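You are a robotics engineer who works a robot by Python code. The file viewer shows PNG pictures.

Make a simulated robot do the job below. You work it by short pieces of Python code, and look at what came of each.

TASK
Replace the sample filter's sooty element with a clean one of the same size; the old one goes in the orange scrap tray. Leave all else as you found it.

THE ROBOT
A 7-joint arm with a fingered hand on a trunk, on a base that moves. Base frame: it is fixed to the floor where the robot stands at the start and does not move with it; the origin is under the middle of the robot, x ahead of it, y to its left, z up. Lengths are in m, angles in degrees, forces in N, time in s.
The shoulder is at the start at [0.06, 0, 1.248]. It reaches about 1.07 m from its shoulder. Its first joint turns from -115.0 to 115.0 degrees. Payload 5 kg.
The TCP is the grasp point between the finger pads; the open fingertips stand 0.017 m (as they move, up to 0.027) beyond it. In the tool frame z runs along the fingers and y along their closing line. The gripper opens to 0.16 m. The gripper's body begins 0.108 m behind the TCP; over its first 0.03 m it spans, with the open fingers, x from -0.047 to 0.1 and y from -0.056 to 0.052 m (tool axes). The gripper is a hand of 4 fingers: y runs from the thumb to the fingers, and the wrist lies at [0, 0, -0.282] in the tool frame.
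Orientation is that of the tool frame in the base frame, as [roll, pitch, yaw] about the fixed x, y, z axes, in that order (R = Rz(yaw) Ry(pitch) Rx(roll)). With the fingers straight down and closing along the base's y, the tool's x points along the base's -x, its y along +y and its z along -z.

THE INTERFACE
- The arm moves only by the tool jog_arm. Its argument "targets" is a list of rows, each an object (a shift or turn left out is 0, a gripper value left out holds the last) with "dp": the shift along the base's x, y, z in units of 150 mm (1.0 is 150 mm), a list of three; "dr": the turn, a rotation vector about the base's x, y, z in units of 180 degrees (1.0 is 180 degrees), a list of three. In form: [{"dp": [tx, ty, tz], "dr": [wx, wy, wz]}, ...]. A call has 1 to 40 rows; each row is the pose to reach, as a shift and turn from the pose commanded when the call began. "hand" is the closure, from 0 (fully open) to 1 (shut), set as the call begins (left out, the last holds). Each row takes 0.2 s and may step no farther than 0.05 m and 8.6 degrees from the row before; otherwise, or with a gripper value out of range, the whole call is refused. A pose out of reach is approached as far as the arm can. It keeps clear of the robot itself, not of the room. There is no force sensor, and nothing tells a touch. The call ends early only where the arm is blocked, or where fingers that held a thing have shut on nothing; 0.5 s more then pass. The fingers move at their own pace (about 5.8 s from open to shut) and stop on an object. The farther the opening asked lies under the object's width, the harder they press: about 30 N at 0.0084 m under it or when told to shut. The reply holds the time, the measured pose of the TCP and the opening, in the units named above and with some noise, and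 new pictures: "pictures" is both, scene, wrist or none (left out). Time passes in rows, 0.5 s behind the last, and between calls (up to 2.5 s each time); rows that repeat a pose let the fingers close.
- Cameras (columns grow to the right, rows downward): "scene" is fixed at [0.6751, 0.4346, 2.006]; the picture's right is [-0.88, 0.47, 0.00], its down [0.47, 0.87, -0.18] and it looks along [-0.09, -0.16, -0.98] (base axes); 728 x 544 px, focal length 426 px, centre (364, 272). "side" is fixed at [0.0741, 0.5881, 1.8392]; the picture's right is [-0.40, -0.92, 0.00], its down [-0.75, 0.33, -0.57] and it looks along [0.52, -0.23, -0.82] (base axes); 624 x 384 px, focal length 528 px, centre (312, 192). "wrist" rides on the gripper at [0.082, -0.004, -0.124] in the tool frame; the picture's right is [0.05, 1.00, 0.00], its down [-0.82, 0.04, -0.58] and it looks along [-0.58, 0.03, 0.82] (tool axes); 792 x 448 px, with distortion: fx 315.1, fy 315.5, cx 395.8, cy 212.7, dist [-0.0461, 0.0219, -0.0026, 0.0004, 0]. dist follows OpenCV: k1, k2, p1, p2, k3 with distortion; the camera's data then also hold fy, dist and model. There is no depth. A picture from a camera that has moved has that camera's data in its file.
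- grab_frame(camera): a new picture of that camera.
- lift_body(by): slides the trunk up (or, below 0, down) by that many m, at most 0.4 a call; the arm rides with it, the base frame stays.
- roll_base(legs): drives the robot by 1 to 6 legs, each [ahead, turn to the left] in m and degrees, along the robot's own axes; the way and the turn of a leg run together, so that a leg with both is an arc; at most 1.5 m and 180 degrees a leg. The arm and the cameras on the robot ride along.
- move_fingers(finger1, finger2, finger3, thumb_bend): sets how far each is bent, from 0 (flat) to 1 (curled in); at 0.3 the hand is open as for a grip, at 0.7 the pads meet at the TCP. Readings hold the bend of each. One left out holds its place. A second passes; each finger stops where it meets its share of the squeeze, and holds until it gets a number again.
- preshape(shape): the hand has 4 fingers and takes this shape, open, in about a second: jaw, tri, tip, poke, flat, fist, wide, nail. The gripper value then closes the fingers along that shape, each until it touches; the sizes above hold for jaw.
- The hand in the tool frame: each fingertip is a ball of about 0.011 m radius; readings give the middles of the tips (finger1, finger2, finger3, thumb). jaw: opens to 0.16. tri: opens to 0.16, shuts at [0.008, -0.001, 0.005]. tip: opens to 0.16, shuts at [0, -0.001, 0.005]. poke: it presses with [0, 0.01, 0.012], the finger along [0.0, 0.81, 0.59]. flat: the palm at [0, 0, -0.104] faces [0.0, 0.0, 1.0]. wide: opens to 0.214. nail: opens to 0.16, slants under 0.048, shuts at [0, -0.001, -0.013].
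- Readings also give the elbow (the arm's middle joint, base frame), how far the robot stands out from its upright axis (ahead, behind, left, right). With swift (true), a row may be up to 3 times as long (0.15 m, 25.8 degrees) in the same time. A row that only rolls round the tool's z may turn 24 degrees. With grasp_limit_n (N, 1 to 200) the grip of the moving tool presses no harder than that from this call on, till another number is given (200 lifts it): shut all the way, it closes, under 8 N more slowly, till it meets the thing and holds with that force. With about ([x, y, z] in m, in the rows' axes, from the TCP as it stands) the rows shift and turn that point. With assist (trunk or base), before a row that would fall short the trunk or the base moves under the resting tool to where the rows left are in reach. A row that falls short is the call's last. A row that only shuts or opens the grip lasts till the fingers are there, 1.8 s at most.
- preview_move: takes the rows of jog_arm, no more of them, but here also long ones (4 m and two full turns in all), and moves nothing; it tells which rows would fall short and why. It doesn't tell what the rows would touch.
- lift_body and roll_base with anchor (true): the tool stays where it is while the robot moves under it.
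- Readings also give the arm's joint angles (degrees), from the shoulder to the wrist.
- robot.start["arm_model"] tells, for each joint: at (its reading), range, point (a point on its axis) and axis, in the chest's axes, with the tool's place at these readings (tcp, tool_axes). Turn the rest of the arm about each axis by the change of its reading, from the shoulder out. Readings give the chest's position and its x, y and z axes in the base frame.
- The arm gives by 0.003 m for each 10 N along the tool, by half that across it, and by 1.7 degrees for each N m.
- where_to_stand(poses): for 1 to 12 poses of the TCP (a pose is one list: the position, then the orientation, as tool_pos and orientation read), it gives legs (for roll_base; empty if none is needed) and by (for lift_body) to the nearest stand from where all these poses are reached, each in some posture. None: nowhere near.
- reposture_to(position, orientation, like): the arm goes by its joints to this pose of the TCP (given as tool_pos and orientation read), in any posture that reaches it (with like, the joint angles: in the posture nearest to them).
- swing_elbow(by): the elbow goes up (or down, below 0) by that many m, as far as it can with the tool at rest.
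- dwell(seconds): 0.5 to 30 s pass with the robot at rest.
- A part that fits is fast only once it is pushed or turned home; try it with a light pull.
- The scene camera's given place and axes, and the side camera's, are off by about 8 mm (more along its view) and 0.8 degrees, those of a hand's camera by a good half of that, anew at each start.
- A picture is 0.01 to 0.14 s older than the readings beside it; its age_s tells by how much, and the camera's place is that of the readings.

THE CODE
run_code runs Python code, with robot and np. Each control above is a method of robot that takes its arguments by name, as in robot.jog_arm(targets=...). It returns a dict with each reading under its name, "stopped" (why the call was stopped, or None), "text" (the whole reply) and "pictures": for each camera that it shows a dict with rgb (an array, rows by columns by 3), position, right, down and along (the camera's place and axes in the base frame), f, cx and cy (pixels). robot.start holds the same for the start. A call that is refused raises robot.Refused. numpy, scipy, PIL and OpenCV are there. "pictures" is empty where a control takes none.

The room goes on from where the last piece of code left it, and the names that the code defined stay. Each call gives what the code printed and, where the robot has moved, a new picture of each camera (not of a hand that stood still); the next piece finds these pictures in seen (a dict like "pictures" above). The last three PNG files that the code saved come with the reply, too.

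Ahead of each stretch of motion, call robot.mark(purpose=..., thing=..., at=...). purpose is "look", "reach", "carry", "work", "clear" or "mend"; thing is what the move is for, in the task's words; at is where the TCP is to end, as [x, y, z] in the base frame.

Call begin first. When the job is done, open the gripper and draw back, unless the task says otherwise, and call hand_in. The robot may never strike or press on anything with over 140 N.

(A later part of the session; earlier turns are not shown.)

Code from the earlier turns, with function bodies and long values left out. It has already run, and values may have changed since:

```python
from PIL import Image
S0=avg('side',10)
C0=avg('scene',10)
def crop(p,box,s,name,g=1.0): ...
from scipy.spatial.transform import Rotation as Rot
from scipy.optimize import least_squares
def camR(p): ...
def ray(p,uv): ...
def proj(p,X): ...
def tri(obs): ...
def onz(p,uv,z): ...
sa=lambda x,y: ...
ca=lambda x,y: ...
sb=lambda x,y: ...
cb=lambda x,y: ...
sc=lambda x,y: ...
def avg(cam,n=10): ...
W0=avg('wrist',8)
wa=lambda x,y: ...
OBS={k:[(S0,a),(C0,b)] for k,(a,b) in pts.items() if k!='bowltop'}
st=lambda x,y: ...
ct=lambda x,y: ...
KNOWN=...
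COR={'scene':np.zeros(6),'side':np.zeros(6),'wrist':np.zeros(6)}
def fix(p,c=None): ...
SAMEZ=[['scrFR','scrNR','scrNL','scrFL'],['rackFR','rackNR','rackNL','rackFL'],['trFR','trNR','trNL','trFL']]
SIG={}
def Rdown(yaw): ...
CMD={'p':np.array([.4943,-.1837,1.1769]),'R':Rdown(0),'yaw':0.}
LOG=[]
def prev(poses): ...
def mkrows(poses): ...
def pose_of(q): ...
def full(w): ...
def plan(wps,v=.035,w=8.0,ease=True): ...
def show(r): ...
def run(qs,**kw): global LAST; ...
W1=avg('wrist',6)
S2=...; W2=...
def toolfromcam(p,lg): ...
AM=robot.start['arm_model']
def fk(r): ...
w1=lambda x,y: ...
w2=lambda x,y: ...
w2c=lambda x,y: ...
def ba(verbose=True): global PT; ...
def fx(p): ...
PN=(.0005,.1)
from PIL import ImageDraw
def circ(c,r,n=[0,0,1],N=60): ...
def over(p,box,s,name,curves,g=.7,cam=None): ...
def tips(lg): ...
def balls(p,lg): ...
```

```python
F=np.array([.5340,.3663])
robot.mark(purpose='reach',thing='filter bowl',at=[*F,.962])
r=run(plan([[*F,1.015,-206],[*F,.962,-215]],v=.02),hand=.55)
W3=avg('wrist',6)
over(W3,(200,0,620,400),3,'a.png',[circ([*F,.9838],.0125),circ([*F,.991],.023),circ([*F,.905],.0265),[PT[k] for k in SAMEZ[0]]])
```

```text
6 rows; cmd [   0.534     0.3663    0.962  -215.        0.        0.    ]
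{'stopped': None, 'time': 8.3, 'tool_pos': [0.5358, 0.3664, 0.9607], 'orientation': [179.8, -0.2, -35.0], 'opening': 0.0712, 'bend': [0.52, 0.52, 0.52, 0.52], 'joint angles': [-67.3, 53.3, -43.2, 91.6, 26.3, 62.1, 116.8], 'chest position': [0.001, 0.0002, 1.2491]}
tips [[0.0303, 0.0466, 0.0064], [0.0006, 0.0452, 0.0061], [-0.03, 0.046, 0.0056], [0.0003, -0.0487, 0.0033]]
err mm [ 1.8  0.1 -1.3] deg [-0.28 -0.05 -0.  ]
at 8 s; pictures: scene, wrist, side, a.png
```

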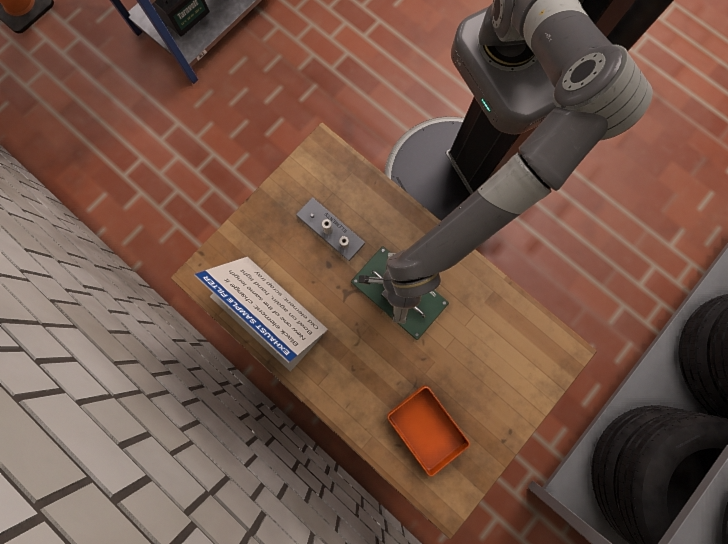

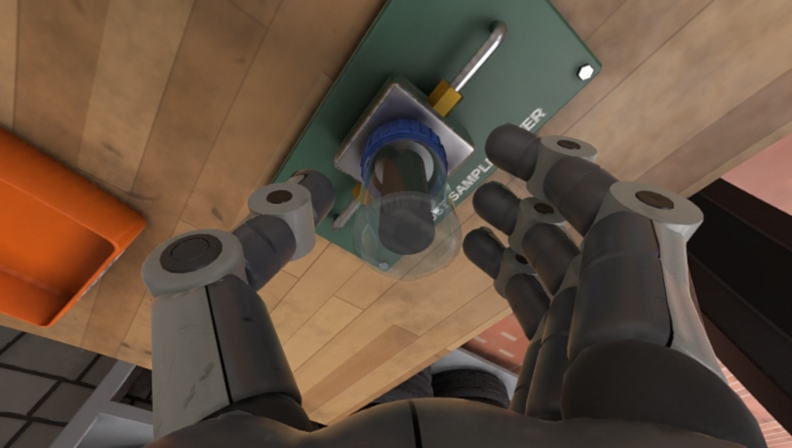

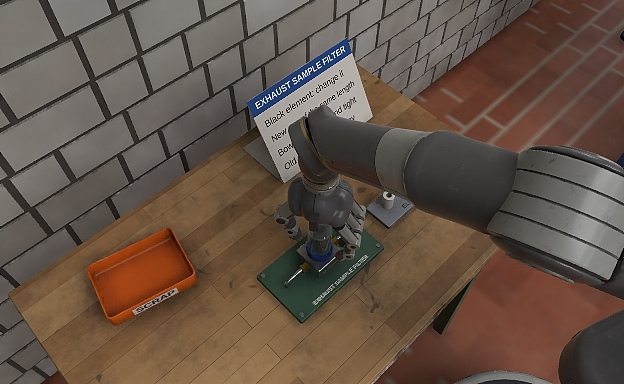

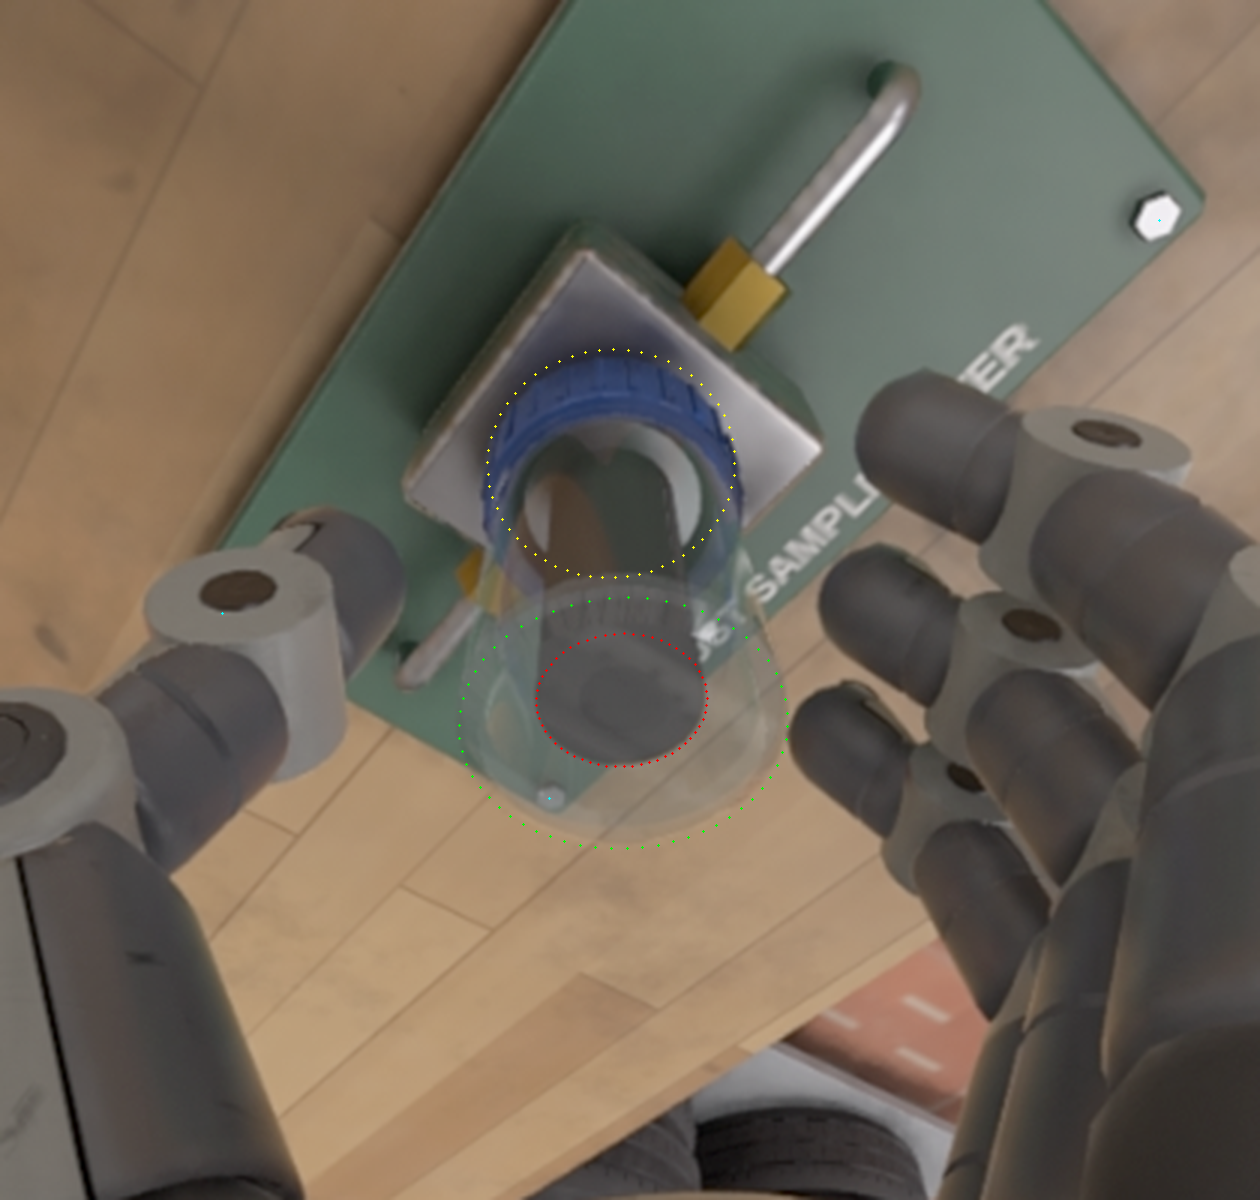

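```python
r=run([CMD['q']],hand=1.0,grasp_limit_n=30)
W4=avg('wrist',4)
crop(W4,(230,50,590,330),4,'a.png',.7)
print(r['text'])
```

```text
1 rows; cmd [   0.534     0.3663    0.962  -215.        0.        0.    ]
{'stopped': None, 'time': 11.8, 'tool_pos': [0.5357, 0.3666, 0.9606], 'orientation': [179.7, -0.1, -34.6], 'opening': 0.0278, 'bend': [0.72, 0.59, 0.7, 0.6], 'joint angles': [-67.3, 53.4, -43.1, 91.5, 26.2, 62.2, 116.7], 'chest position': [0.0005, 0.0004, 1.2489]}
tips [[0.0293, 0.0069, 0.0055], [0.0001, 0.0323, 0.0065], [-0.0297, 0.0101, 0.0052], [0.0003, -0.0309, 0.0038]]
err mm [ 1.7  0.3 -1.4] deg [-0.3   0.09  0.4 ]
time: 11.8
tool_pos: [0.5357, 0.3666, 0.9606]
orientation: [179.7, -0.1, -34.6]
opening: 0.0278
shape: jaw
bend: [0.72, 0.59, 0.7, 0.6]
fingertips: [[0.0293, 0.0069, 0.0055], [0.0001, 0.0323, 0.0065], [-0.0297, 0.0101, 0.0052], [0.0003, -0.0309, 0.0038]]
joint angles: [-67.3, 53.4, -43.1, 91.5, 26.2, 62.2, 116.7]
elbow: [0.2107, 0.2925, 1.4552]
joints allow a turn about the tool's z of: [100.0, -350.0]
trunk travel left (down, up): [-0.857, 0.133]
robot x, y, heading: [-0.0021, -0.0001, -0.1]
stands out: [0.632, 0.302, 0.445, 0.345]
chest position: [0.0005, 0.0004, 1.2489]
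chest axes: [[1.0, 0.0001, -0.0002], [-0.0001, 1.0, -0.0005], [0.0002, 0.0005, 1.0]]
at 12 s; pictures: scene, wrist, side, a.png
```

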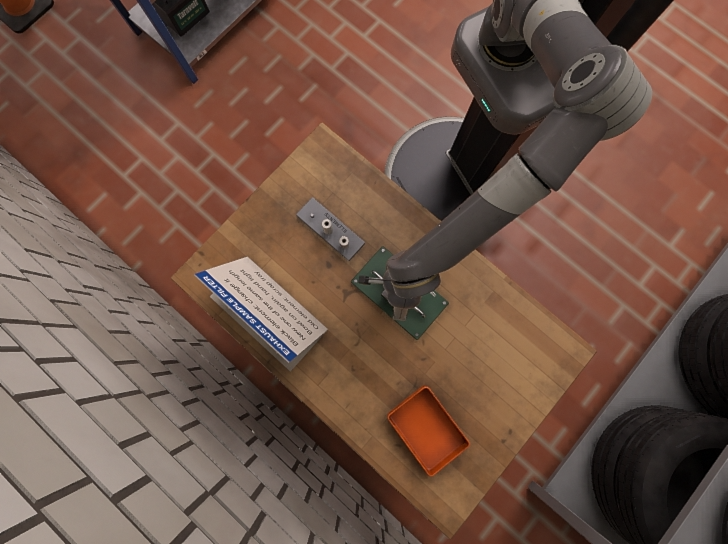

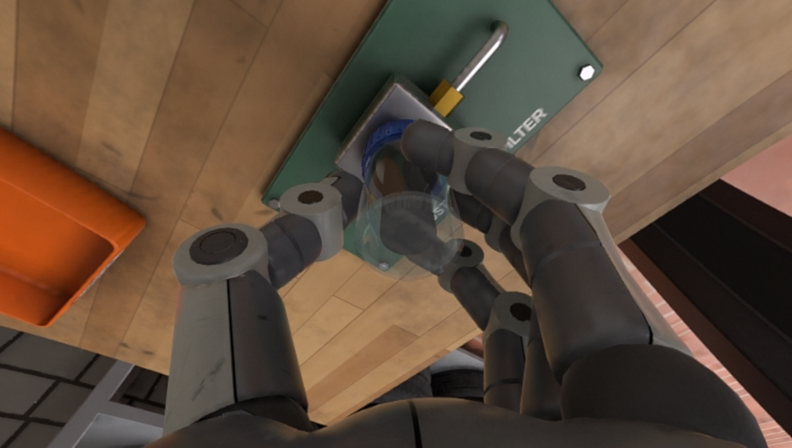

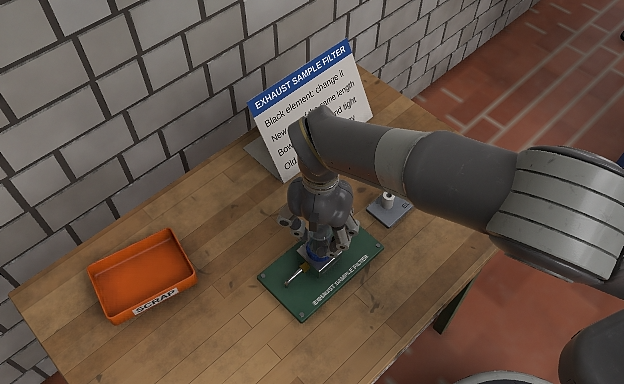

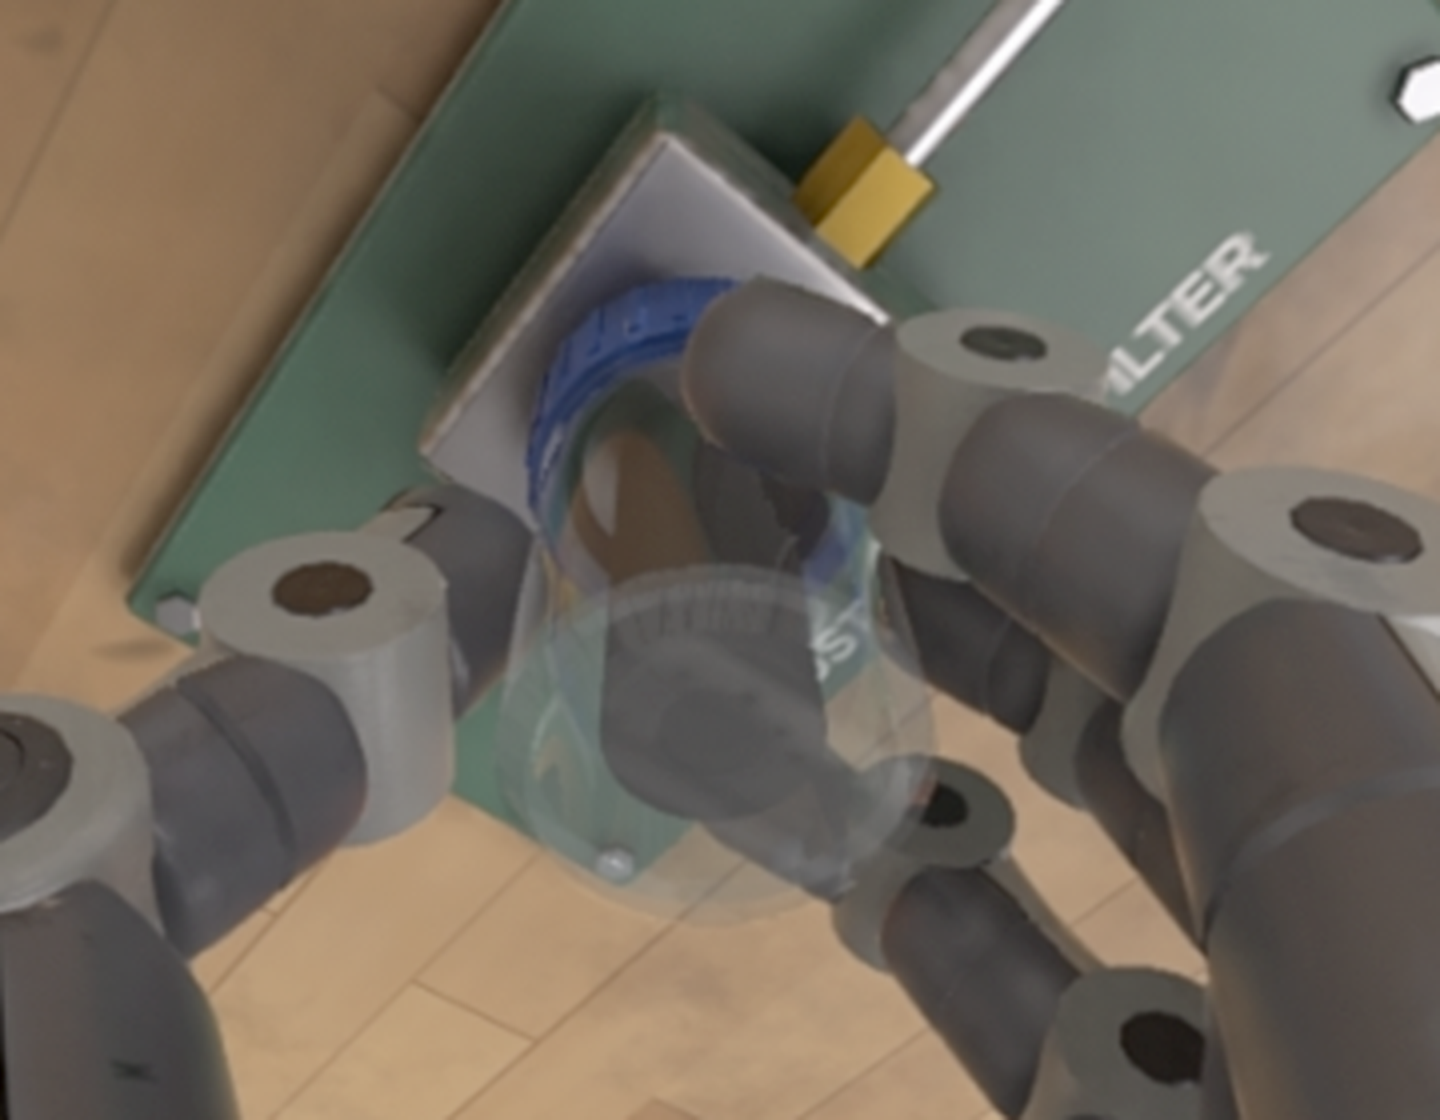

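```python
robot.mark(purpose='work',thing='filter bowl',at=[*F,.965])
ys=[-210,-202,-190,-175,-158,-140,-122,-110,-105]
r=run([np.array([*F,.962+.004*(y+215)/360,y,0,0]) for y in ys])
W5=avg('wrist',4)
crop(W5,(230,50,590,330),4,'a.png',.7)
print(r['text'])
```

```text
9 rows; cmd [   0.534     0.3663    0.9632 -105.        0.        0.    ]
{'stopped': None, 'time': 13.9, 'tool_pos': [0.5326, 0.3683, 0.9623], 'orientation': [-180.0, 0.2, 75.0], 'opening': 0.0275, 'bend': [0.72, 0.59, 0.7, 0.6], 'joint angles': [-48.7, 45.2, -15.1, 91.8, 1.1, 52.6, 28.4], 'chest position': [0.0001, 0.0005, 1.2488]}
tips [[0.0293, 0.0069, 0.0055], [0.0001, 0.0323, 0.0065], [-0.0297, 0.0101, 0.0052], [0.0003, -0.0309, 0.0038]]
err mm [-1.4  2.  -0.9] deg [-0.19  0.05 -0.  ]
time: 13.9
tool_pos: [0.5326, 0.3683, 0.9623]
orientation: [-180.0, 0.2, 75.0]
opening: 0.0275
shape: jaw
bend: [0.72, 0.59, 0.7, 0.6]
fingertips: [[0.0293, 0.0069, 0.0055], [0.0001, 0.0323, 0.0065], [-0.0297, 0.0101, 0.0052], [0.0003, -0.0309, 0.0038]]
joint angles: [-48.7, 45.2, -15.1, 91.8, 1.1, 52.6, 28.4]
elbow: [0.2685, 0.2173, 1.4962]
joints allow a turn about the tool's z of: [210.0, -240.0]
trunk travel left (down, up): [-0.857, 0.133]
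robot x, y, heading: [-0.0021, -0.0001, -0.1]
stands out: [0.612, 0.302, 0.475, 0.345]
chest position: [0.0001, 0.0005, 1.2488]
chest axes: [[1.0, 0.0, 0.0001], [0.0, 1.0, -0.0006], [-0.0001, 0.0006, 1.0]]
at 14 s; pictures: scene, wrist, side, a.png
```

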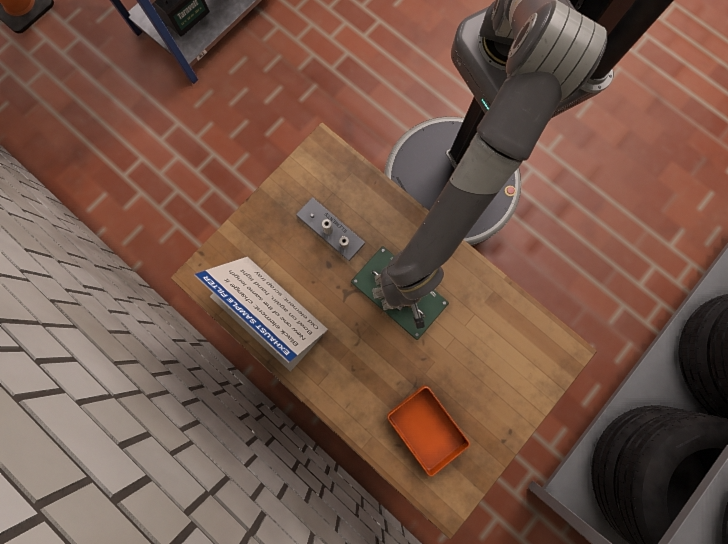

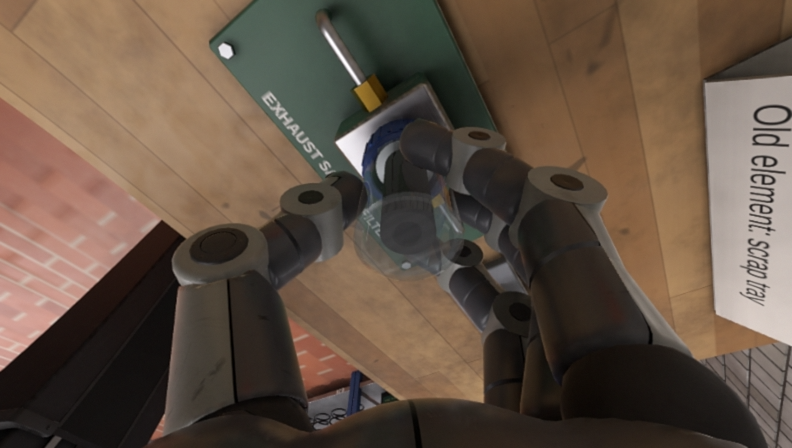

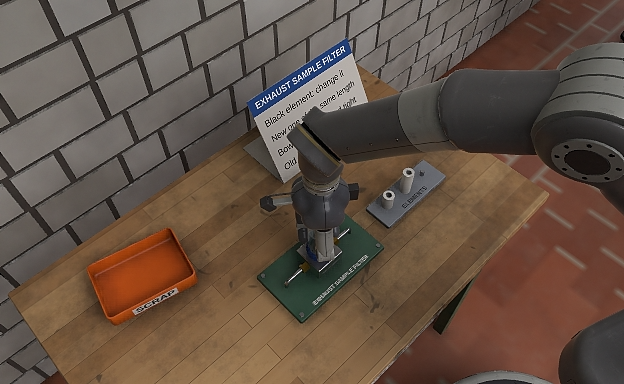

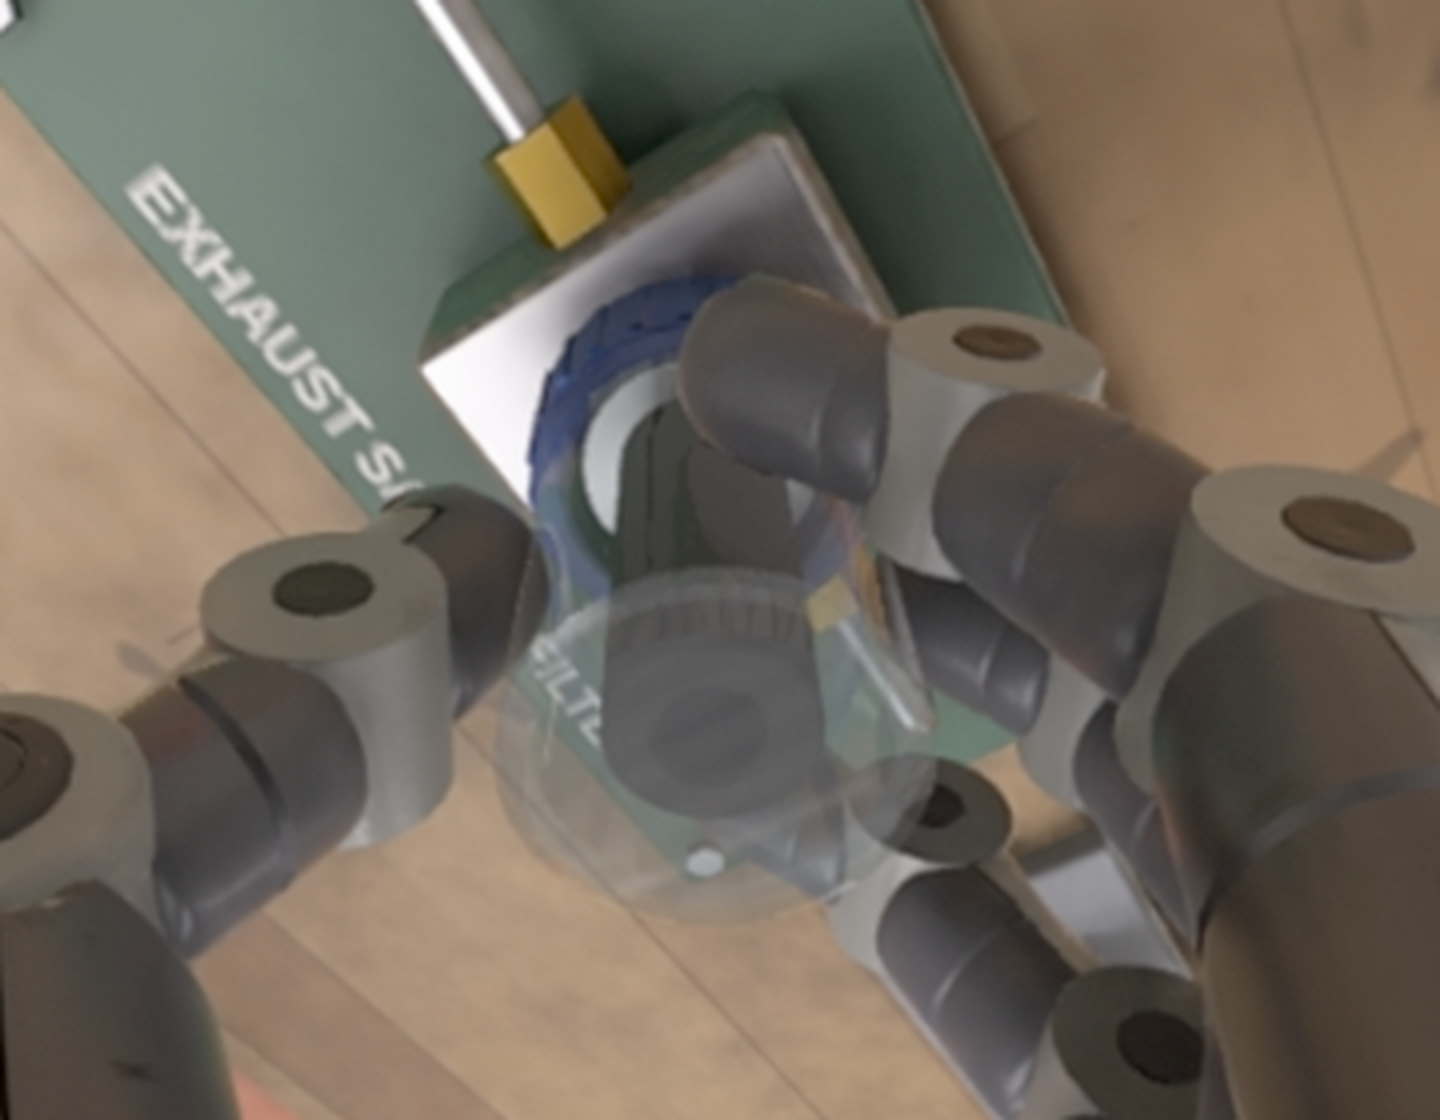

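```python
def side_by(ps,box,s,name,g=.6):
    ims=[]
    for p in ps:
        a=(255*(p['rgb']/255.)**g).astype(np.uint8);im=Image.fromarray(a).crop(box);ims.append(np.array(im.resize((im.width*s,im.height*s),Image.LANCZOS)))
    Image.fromarray(np.hstack(ims)).save(name)
side_by([W3,W4,W5],(355,112,415,182),10,'a.png',.5)
MP=np.array([.0815,-.0045,-.1238]);MR=Rot.from_rotvec([-28.14,-26.75,84.1],degrees=True)
def toolW(W):
    R=Rot.from_matrix(camR(W))*MR.inv();return W['position']-R.apply(MP),R
for W,lg in zip([W1,W2,W3,W4,W5],LOG):
    pc,Rc=pose_of(lg[0]);p,R=toolW(W);p2,R2=fk(lg[1])
    print('cam',np.round((p-pc)*1000,1),np.round((R*Rc.inv()).as_rotvec(degrees=True),2),'fk',np.round((p2-pc)*1000,1),np.round((R2*Rc.inv()).as_rotvec(degrees=True),2),'read',np.round((lg[1]['tool_pos']-pc)*1000,1))
over(W5,(200,0,620,400),3,'b.png',[circ([*F,.9838],.0125),circ([*F,.991],.023),circ([*F,.905],.0265),[PT[k] for k in SAMEZ[0]]])
```

```text
cam [0.7 1.  0.6] [-0.17  0.34  0.  ] fk [ 1.7  1.2 -0.1] [-0.16  0.3   0.12] read [ 0.5  0.2 -1.8]
cam [-1.8 -0.7  0.6] [-0.23  0.2   0.02] fk [ 0.1 -1.   0.6] [-0.24  0.13 -0.02] read [ 0.6 -1.   0.2]
cam [ 0.1 -0.1 -0.8] [-0.31  0.02  0.28] fk [ 2.5 -0.4  0.1] [-0.26 -0.04  0.05] read [ 1.8  0.1 -1.3]
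cam [ 0.9  1.9 -1.5] [-0.33  0.01  0.27] fk [ 1.2  0.4 -1.1] [-0.35  0.08  0.28] read [ 1.7  0.3 -1.4]
cam [-0.6  0.8 -2. ] [-0.29  0.05 -0.04] fk [-0.6  1.  -1.6] [-0.19  0.03 -0.06] read [-1.4  2.  -0.9]
at 14 s; pictures: a.png, b.png
```

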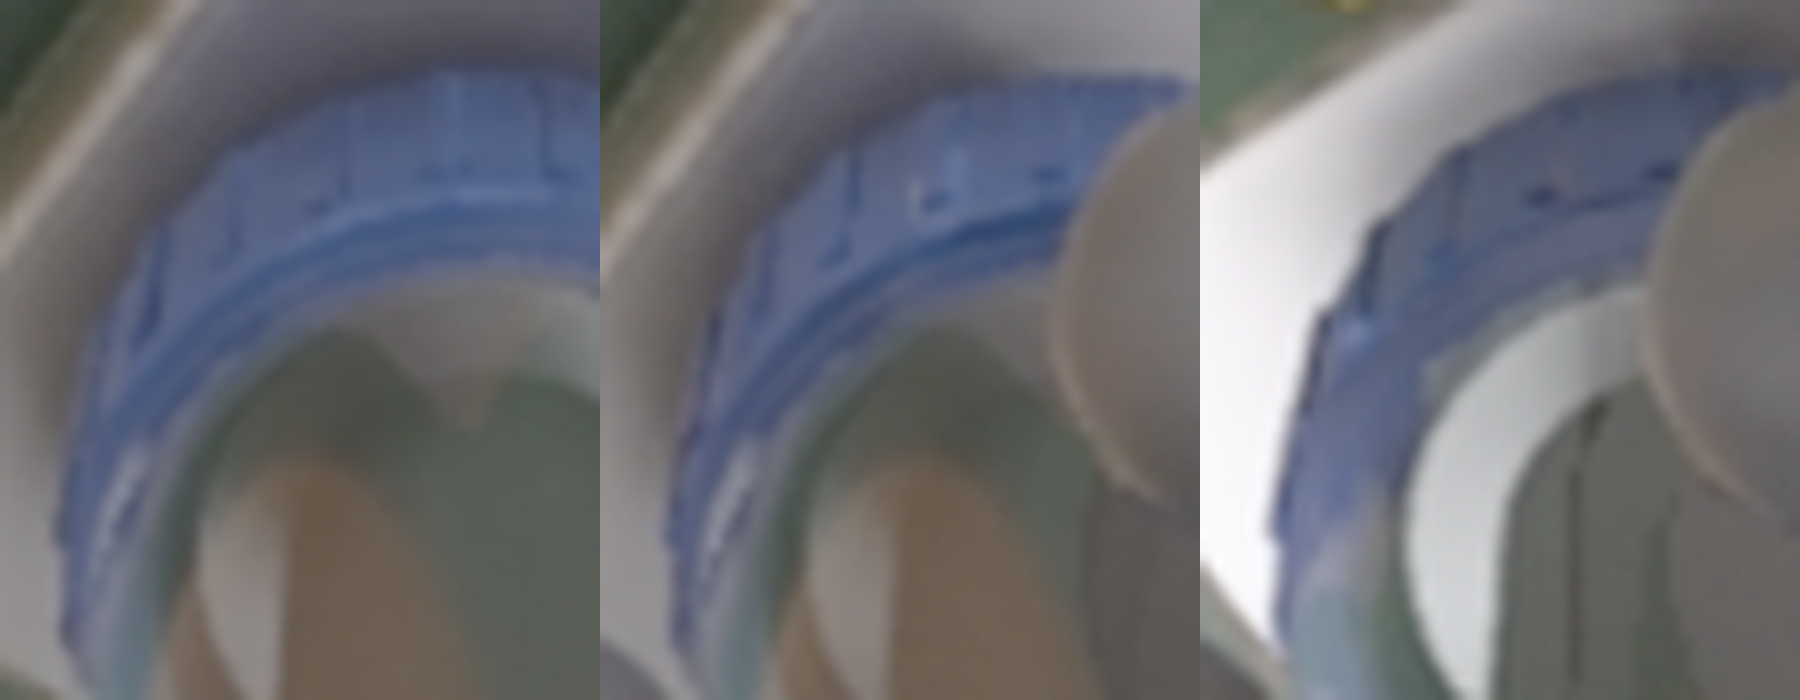

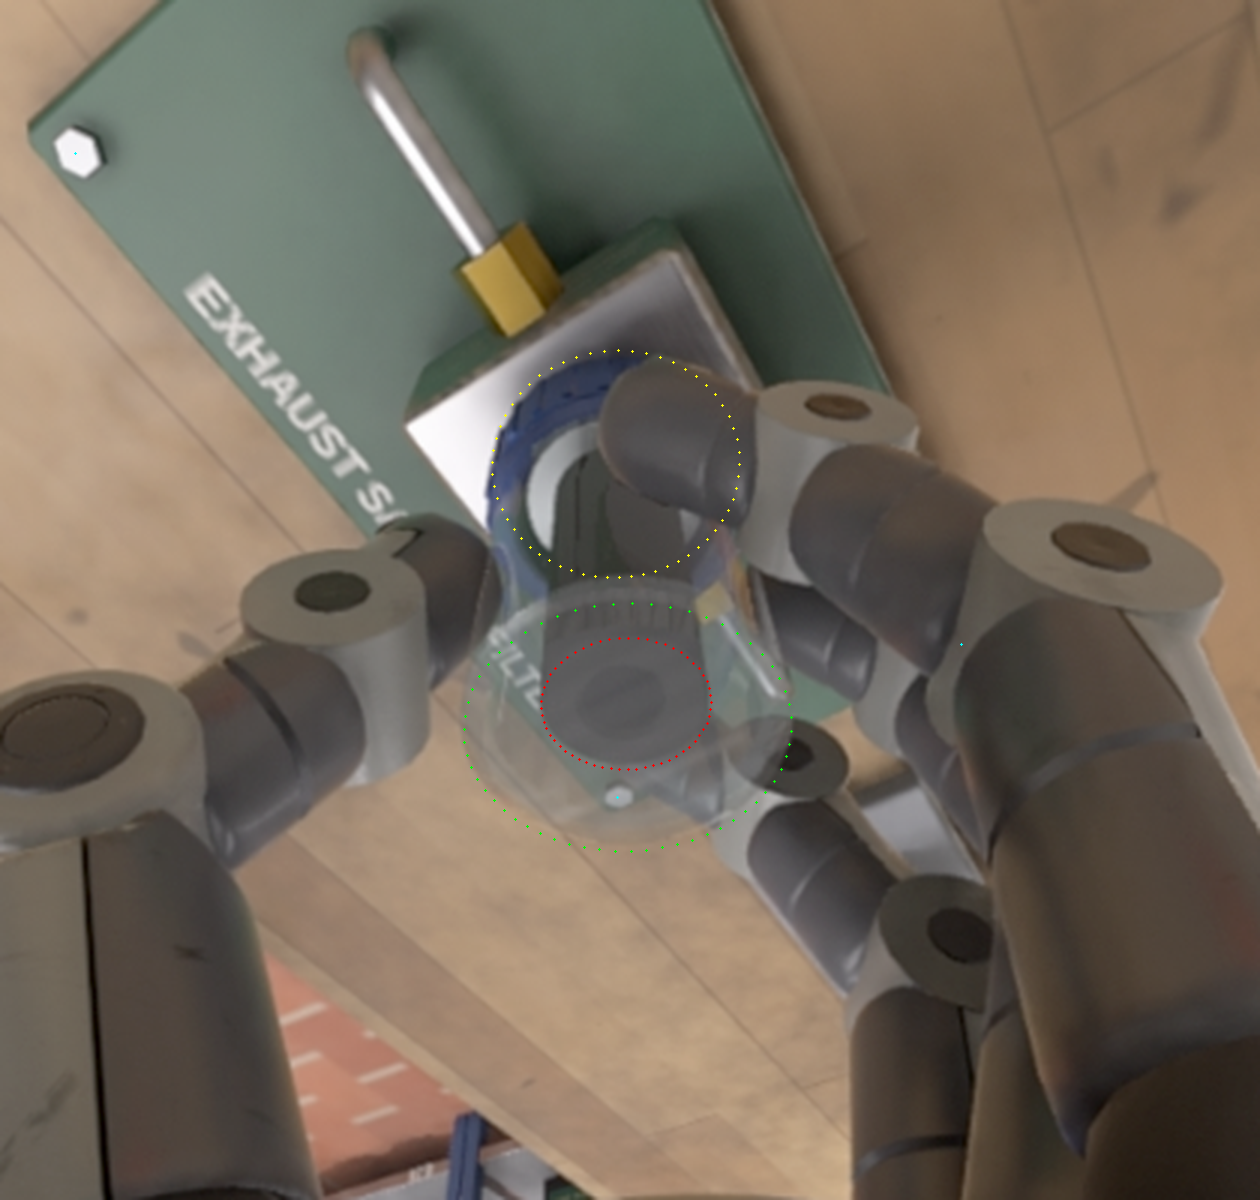

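```python
def errs(W,lg=None):
    lg=lg or LOG[-1];pc,Rc=pose_of(lg[0]);p,R=toolW(W);p2,R2=fk(lg[1])
    print('cam',np.round((p-pc)*1000,1),np.round((R*Rc.inv()).as_rotvec(degrees=True),2),'fk',np.round((p2-pc)*1000,1),np.round((R2*Rc.inv()).as_rotvec(degrees=True),2),'read',np.round((lg[1]['tool_pos']-pc)*1000,1))
ys=[-97,-80,-62,-44,-26,-8,10,18]
r=run([np.array([*F,.962+.004*(y+215)/360,y,0,0]) for y in ys])
W6=avg('wrist',4);errs(W6)
side_by([W4,W5,W6],(340,90,480,290),4,'a.png',.6)
side_by([W4,W5,W6],(355,112,415,182),10,'b.png',.5)
```

```text
8 rows; cmd [ 0.534   0.3663  0.9646 18.      0.      0.    ]
{'stopped': None, 'time': 15.9, 'tool_pos': [0.5333, 0.3658, 0.962], 'orientation': [179.7, 0.0, -161.6], 'opening': 0.0271, 'bend': [0.72, 0.59, 0.7, 0.6], 'joint angles': [-27.2, 44.8, 14.2, 92.2, -27.6, 52.1, -74.7], 'chest position': [0.0006, 0.0001, 1.2486]}
tips [[0.0293, 0.0069, 0.0055], [0.0001, 0.0323, 0.0065], [-0.0297, 0.0101, 0.0052], [0.0001, -0.0315, 0.0031]]
err mm [-0.7 -0.5 -2.6] deg [0.28 0.09 0.4 ]
cam [-0.5 -0.4 -2.8] [0.27 0.16 0.34] fk [ 0.5 -1.8 -2.4] [0.21 0.14 0.29] read [-0.7 -0.5 -2.6]
at 16 s; pictures: scene, wrist, side, a.png, b.png
```

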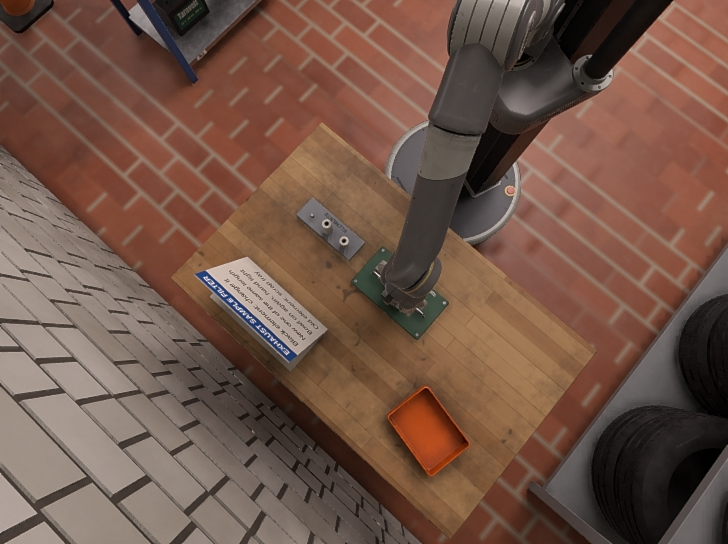

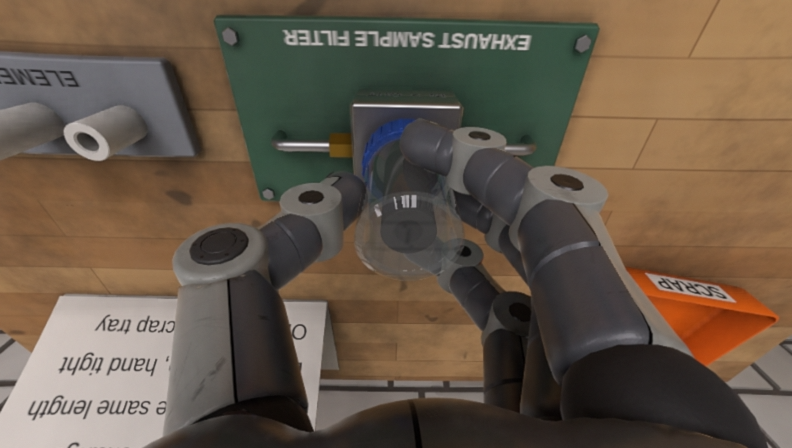

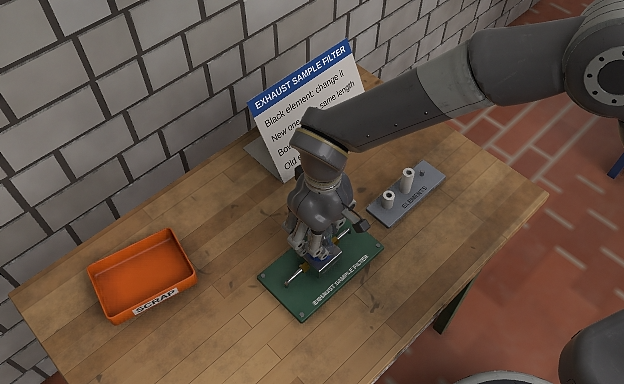

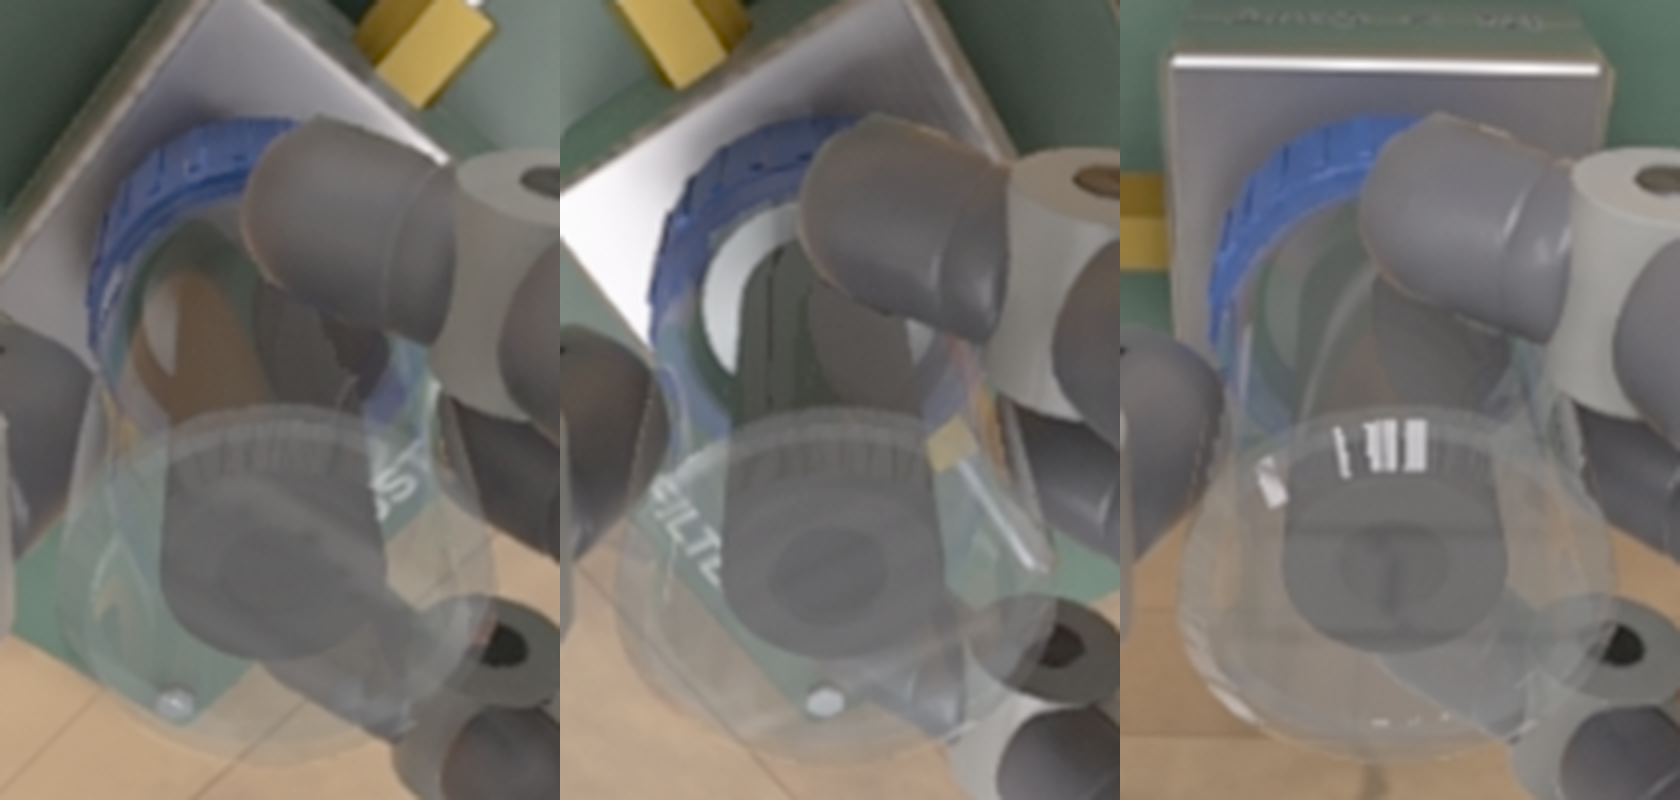

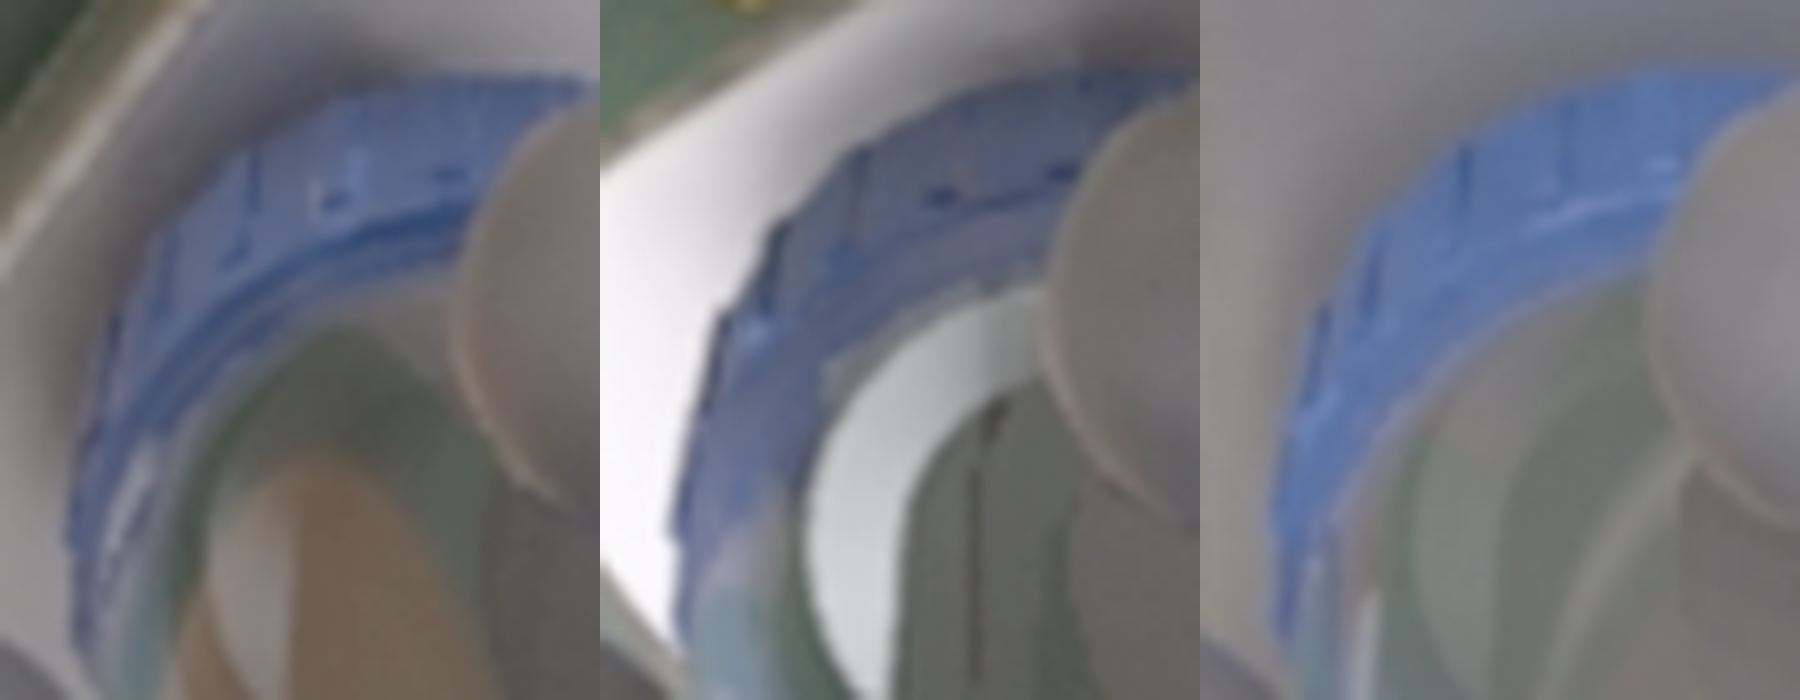

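```python
ys=[26,43,61,79,97,113,120]
r=run([np.array([*F,.9648,y,0,0]) for y in ys])
W7=avg('wrist',4);errs(W7)
side_by([W4,W6,W7],(340,90,480,290),4,'a.png',.6)
print(r['text'])
```

```text
7 rows; cmd [  0.534    0.3663   0.9648 120.       0.       0.    ]
{'stopped': None, 'time': 17.8, 'tool_pos': [0.5363, 0.3667, 0.9625], 'orientation': [179.7, -0.1, -59.8], 'opening': 0.0271, 'bend': [0.71, 0.59, 0.7, 0.6], 'joint angles': [-14.3, 49.1, 33.3, 91.7, -48.6, 57.8, -165.2], 'chest position': [0.0001, 0.0001, 1.2479]}
tips [[0.0293, 0.0069, 0.0055], [0.0001, 0.0323, 0.0065], [-0.0297, 0.0101, 0.0052], [-0.0005, -0.0314, 0.0048]]
err mm [ 2.3  0.4 -2.3] deg [-0.24  0.21  0.2 ]
cam [ 1.9  0.6 -2.6] [-0.09  0.12  0.38] fk [ 0.6 -0.  -1.6] [-0.12  0.07  0.39] read [ 2.3  0.4 -2.3]
time: 17.8
tool_pos: [0.5363, 0.3667, 0.9625]
orientation: [179.7, -0.1, -59.8]
opening: 0.0271
shape: jaw
bend: [0.71, 0.59, 0.7, 0.6]
fingertips: [[0.0293, 0.0069, 0.0055], [0.0001, 0.0323, 0.0065], [-0.0297, 0.0101, 0.0052], [-0.0005, -0.0314, 0.0048]]
joint angles: [-14.3, 49.1, 33.3, 91.7, -48.6, 57.8, -165.2]
elbow: [0.3566, 0.0993, 1.4744]
joints allow a turn about the tool's z of: [360.0, -10.0]
trunk travel left (down, up): [-0.857, 0.133]
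robot x, y, heading: [-0.0021, -0.0001, -0.1]
stands out: [0.616, 0.302, 0.434, 0.345]
chest position: [0.0001, 0.0001, 1.2479]
chest axes: [[1.0, 0.0001, -0.0008], [-0.0001, 1.0, -0.0006], [0.0008, 0.0006, 1.0]]
at 18 s; pictures: scene, wrist, side, a.png
```

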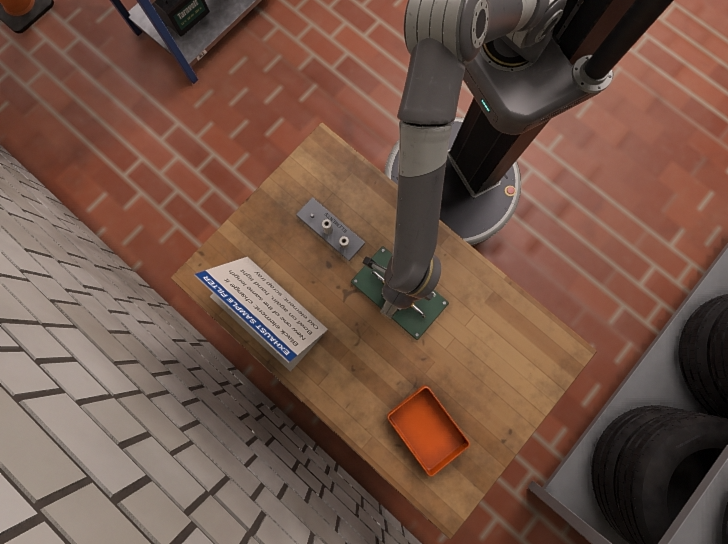

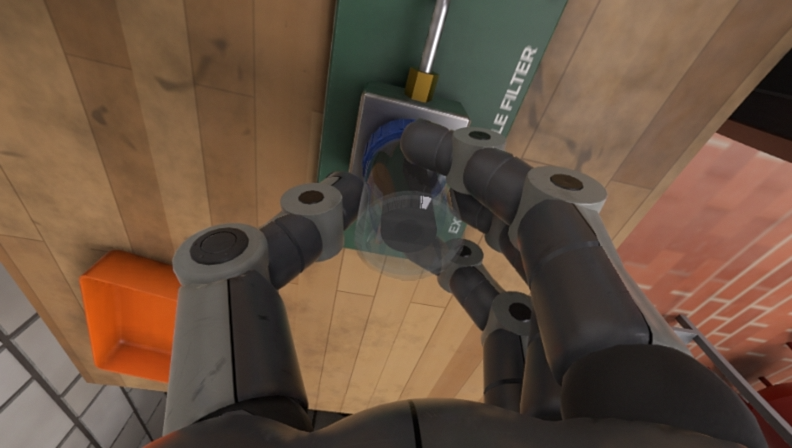

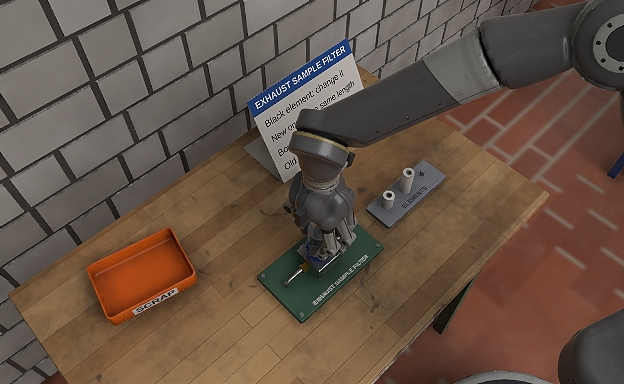

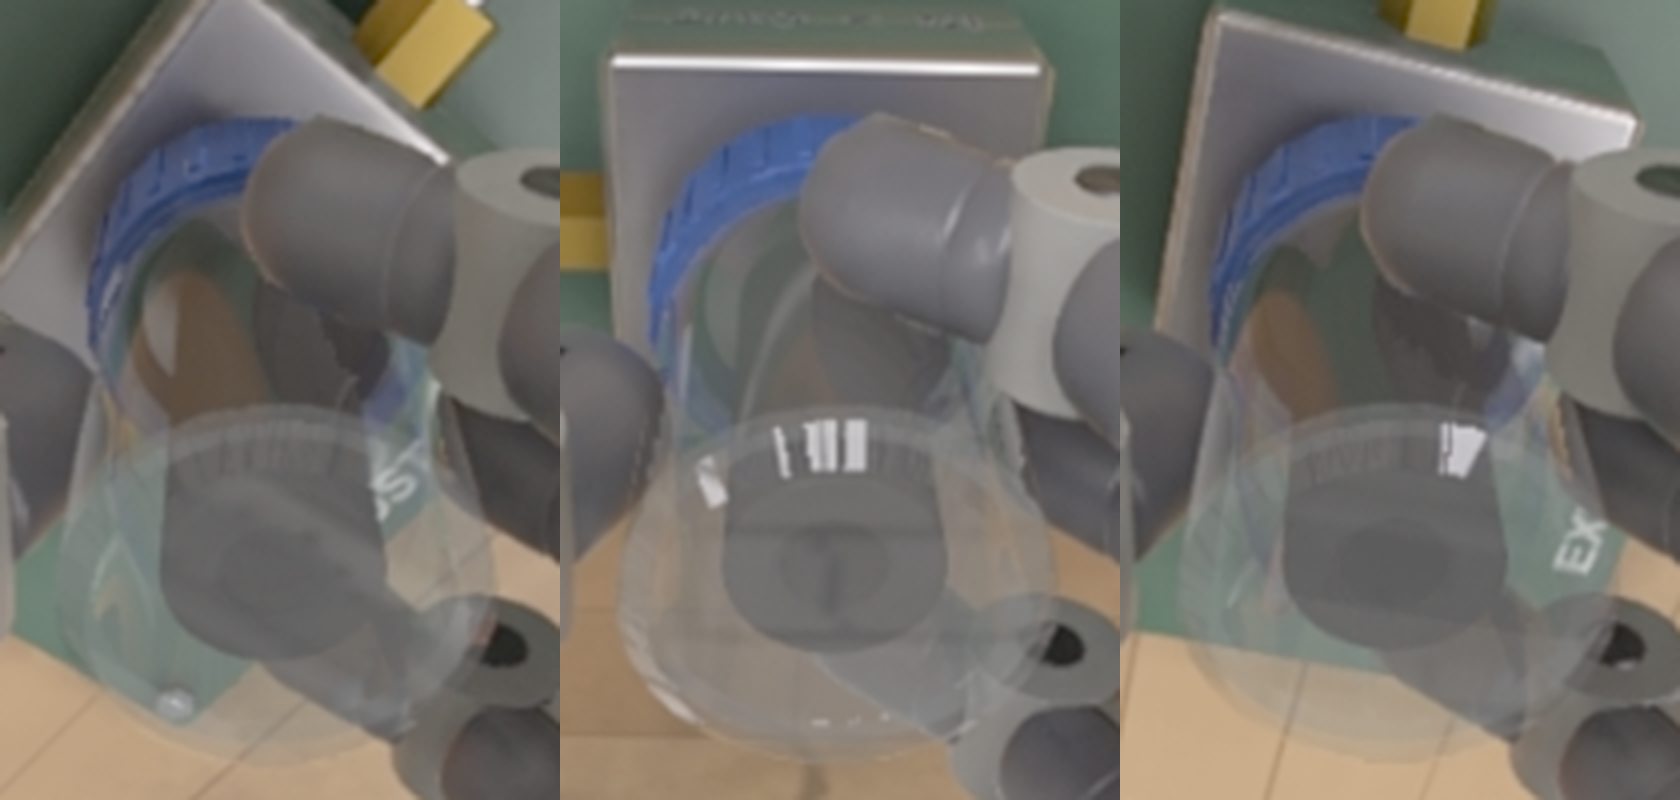

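```python
def Q(xy,z,yaw,tx=0,ty=0): return np.array([xy[0],xy[1],z,yaw,tx,ty],float)
def spin(y0,y1,step=22):
    n=int(np.ceil(abs(y1-y0)/step))+1;k=np.ones(n);k[0]=k[-1]=.5
    return y0+(y1-y0)*np.cumsum(k)/k.sum()
r=run([Q(F,.963,120)]*2,hand=.6)
if r['opening']>.055:
    r=run([Q(F,.963,y) for y in spin(120,-215,23)])
    r=run([CMD['q']],hand=1.0)
    W8=avg('wrist',4);errs(W8)
    side_by([W4,W7,W8],(340,90,480,290),4,'a.png',.6)
```

```text
2 rows; cmd [  0.534    0.3663   0.963  120.       0.       0.    ]
{'stopped': None, 'time': 18.6, 'tool_pos': [0.5366, 0.3671, 0.9627], 'orientation': [-179.9, 0.0, -59.8], 'opening': 0.0356, 'bend': [0.7, 0.57, 0.69, 0.58], 'joint angles': [-14.3, 49.1, 33.2, 91.8, -48.5, 57.4, -164.8], 'chest position': [-0.0003, -0.0001, 1.248]}
tips [[0.0304, 0.0101, 0.0048], [0.0003, 0.0366, 0.0059], [-0.0297, 0.0143, 0.0051], [0.0002, -0.036, 0.0048]]
err mm [ 2.6  0.8 -0.3] deg [ 0.05 -0.09  0.2 ]
at 19 s; pictures: scene, wrist, side
```

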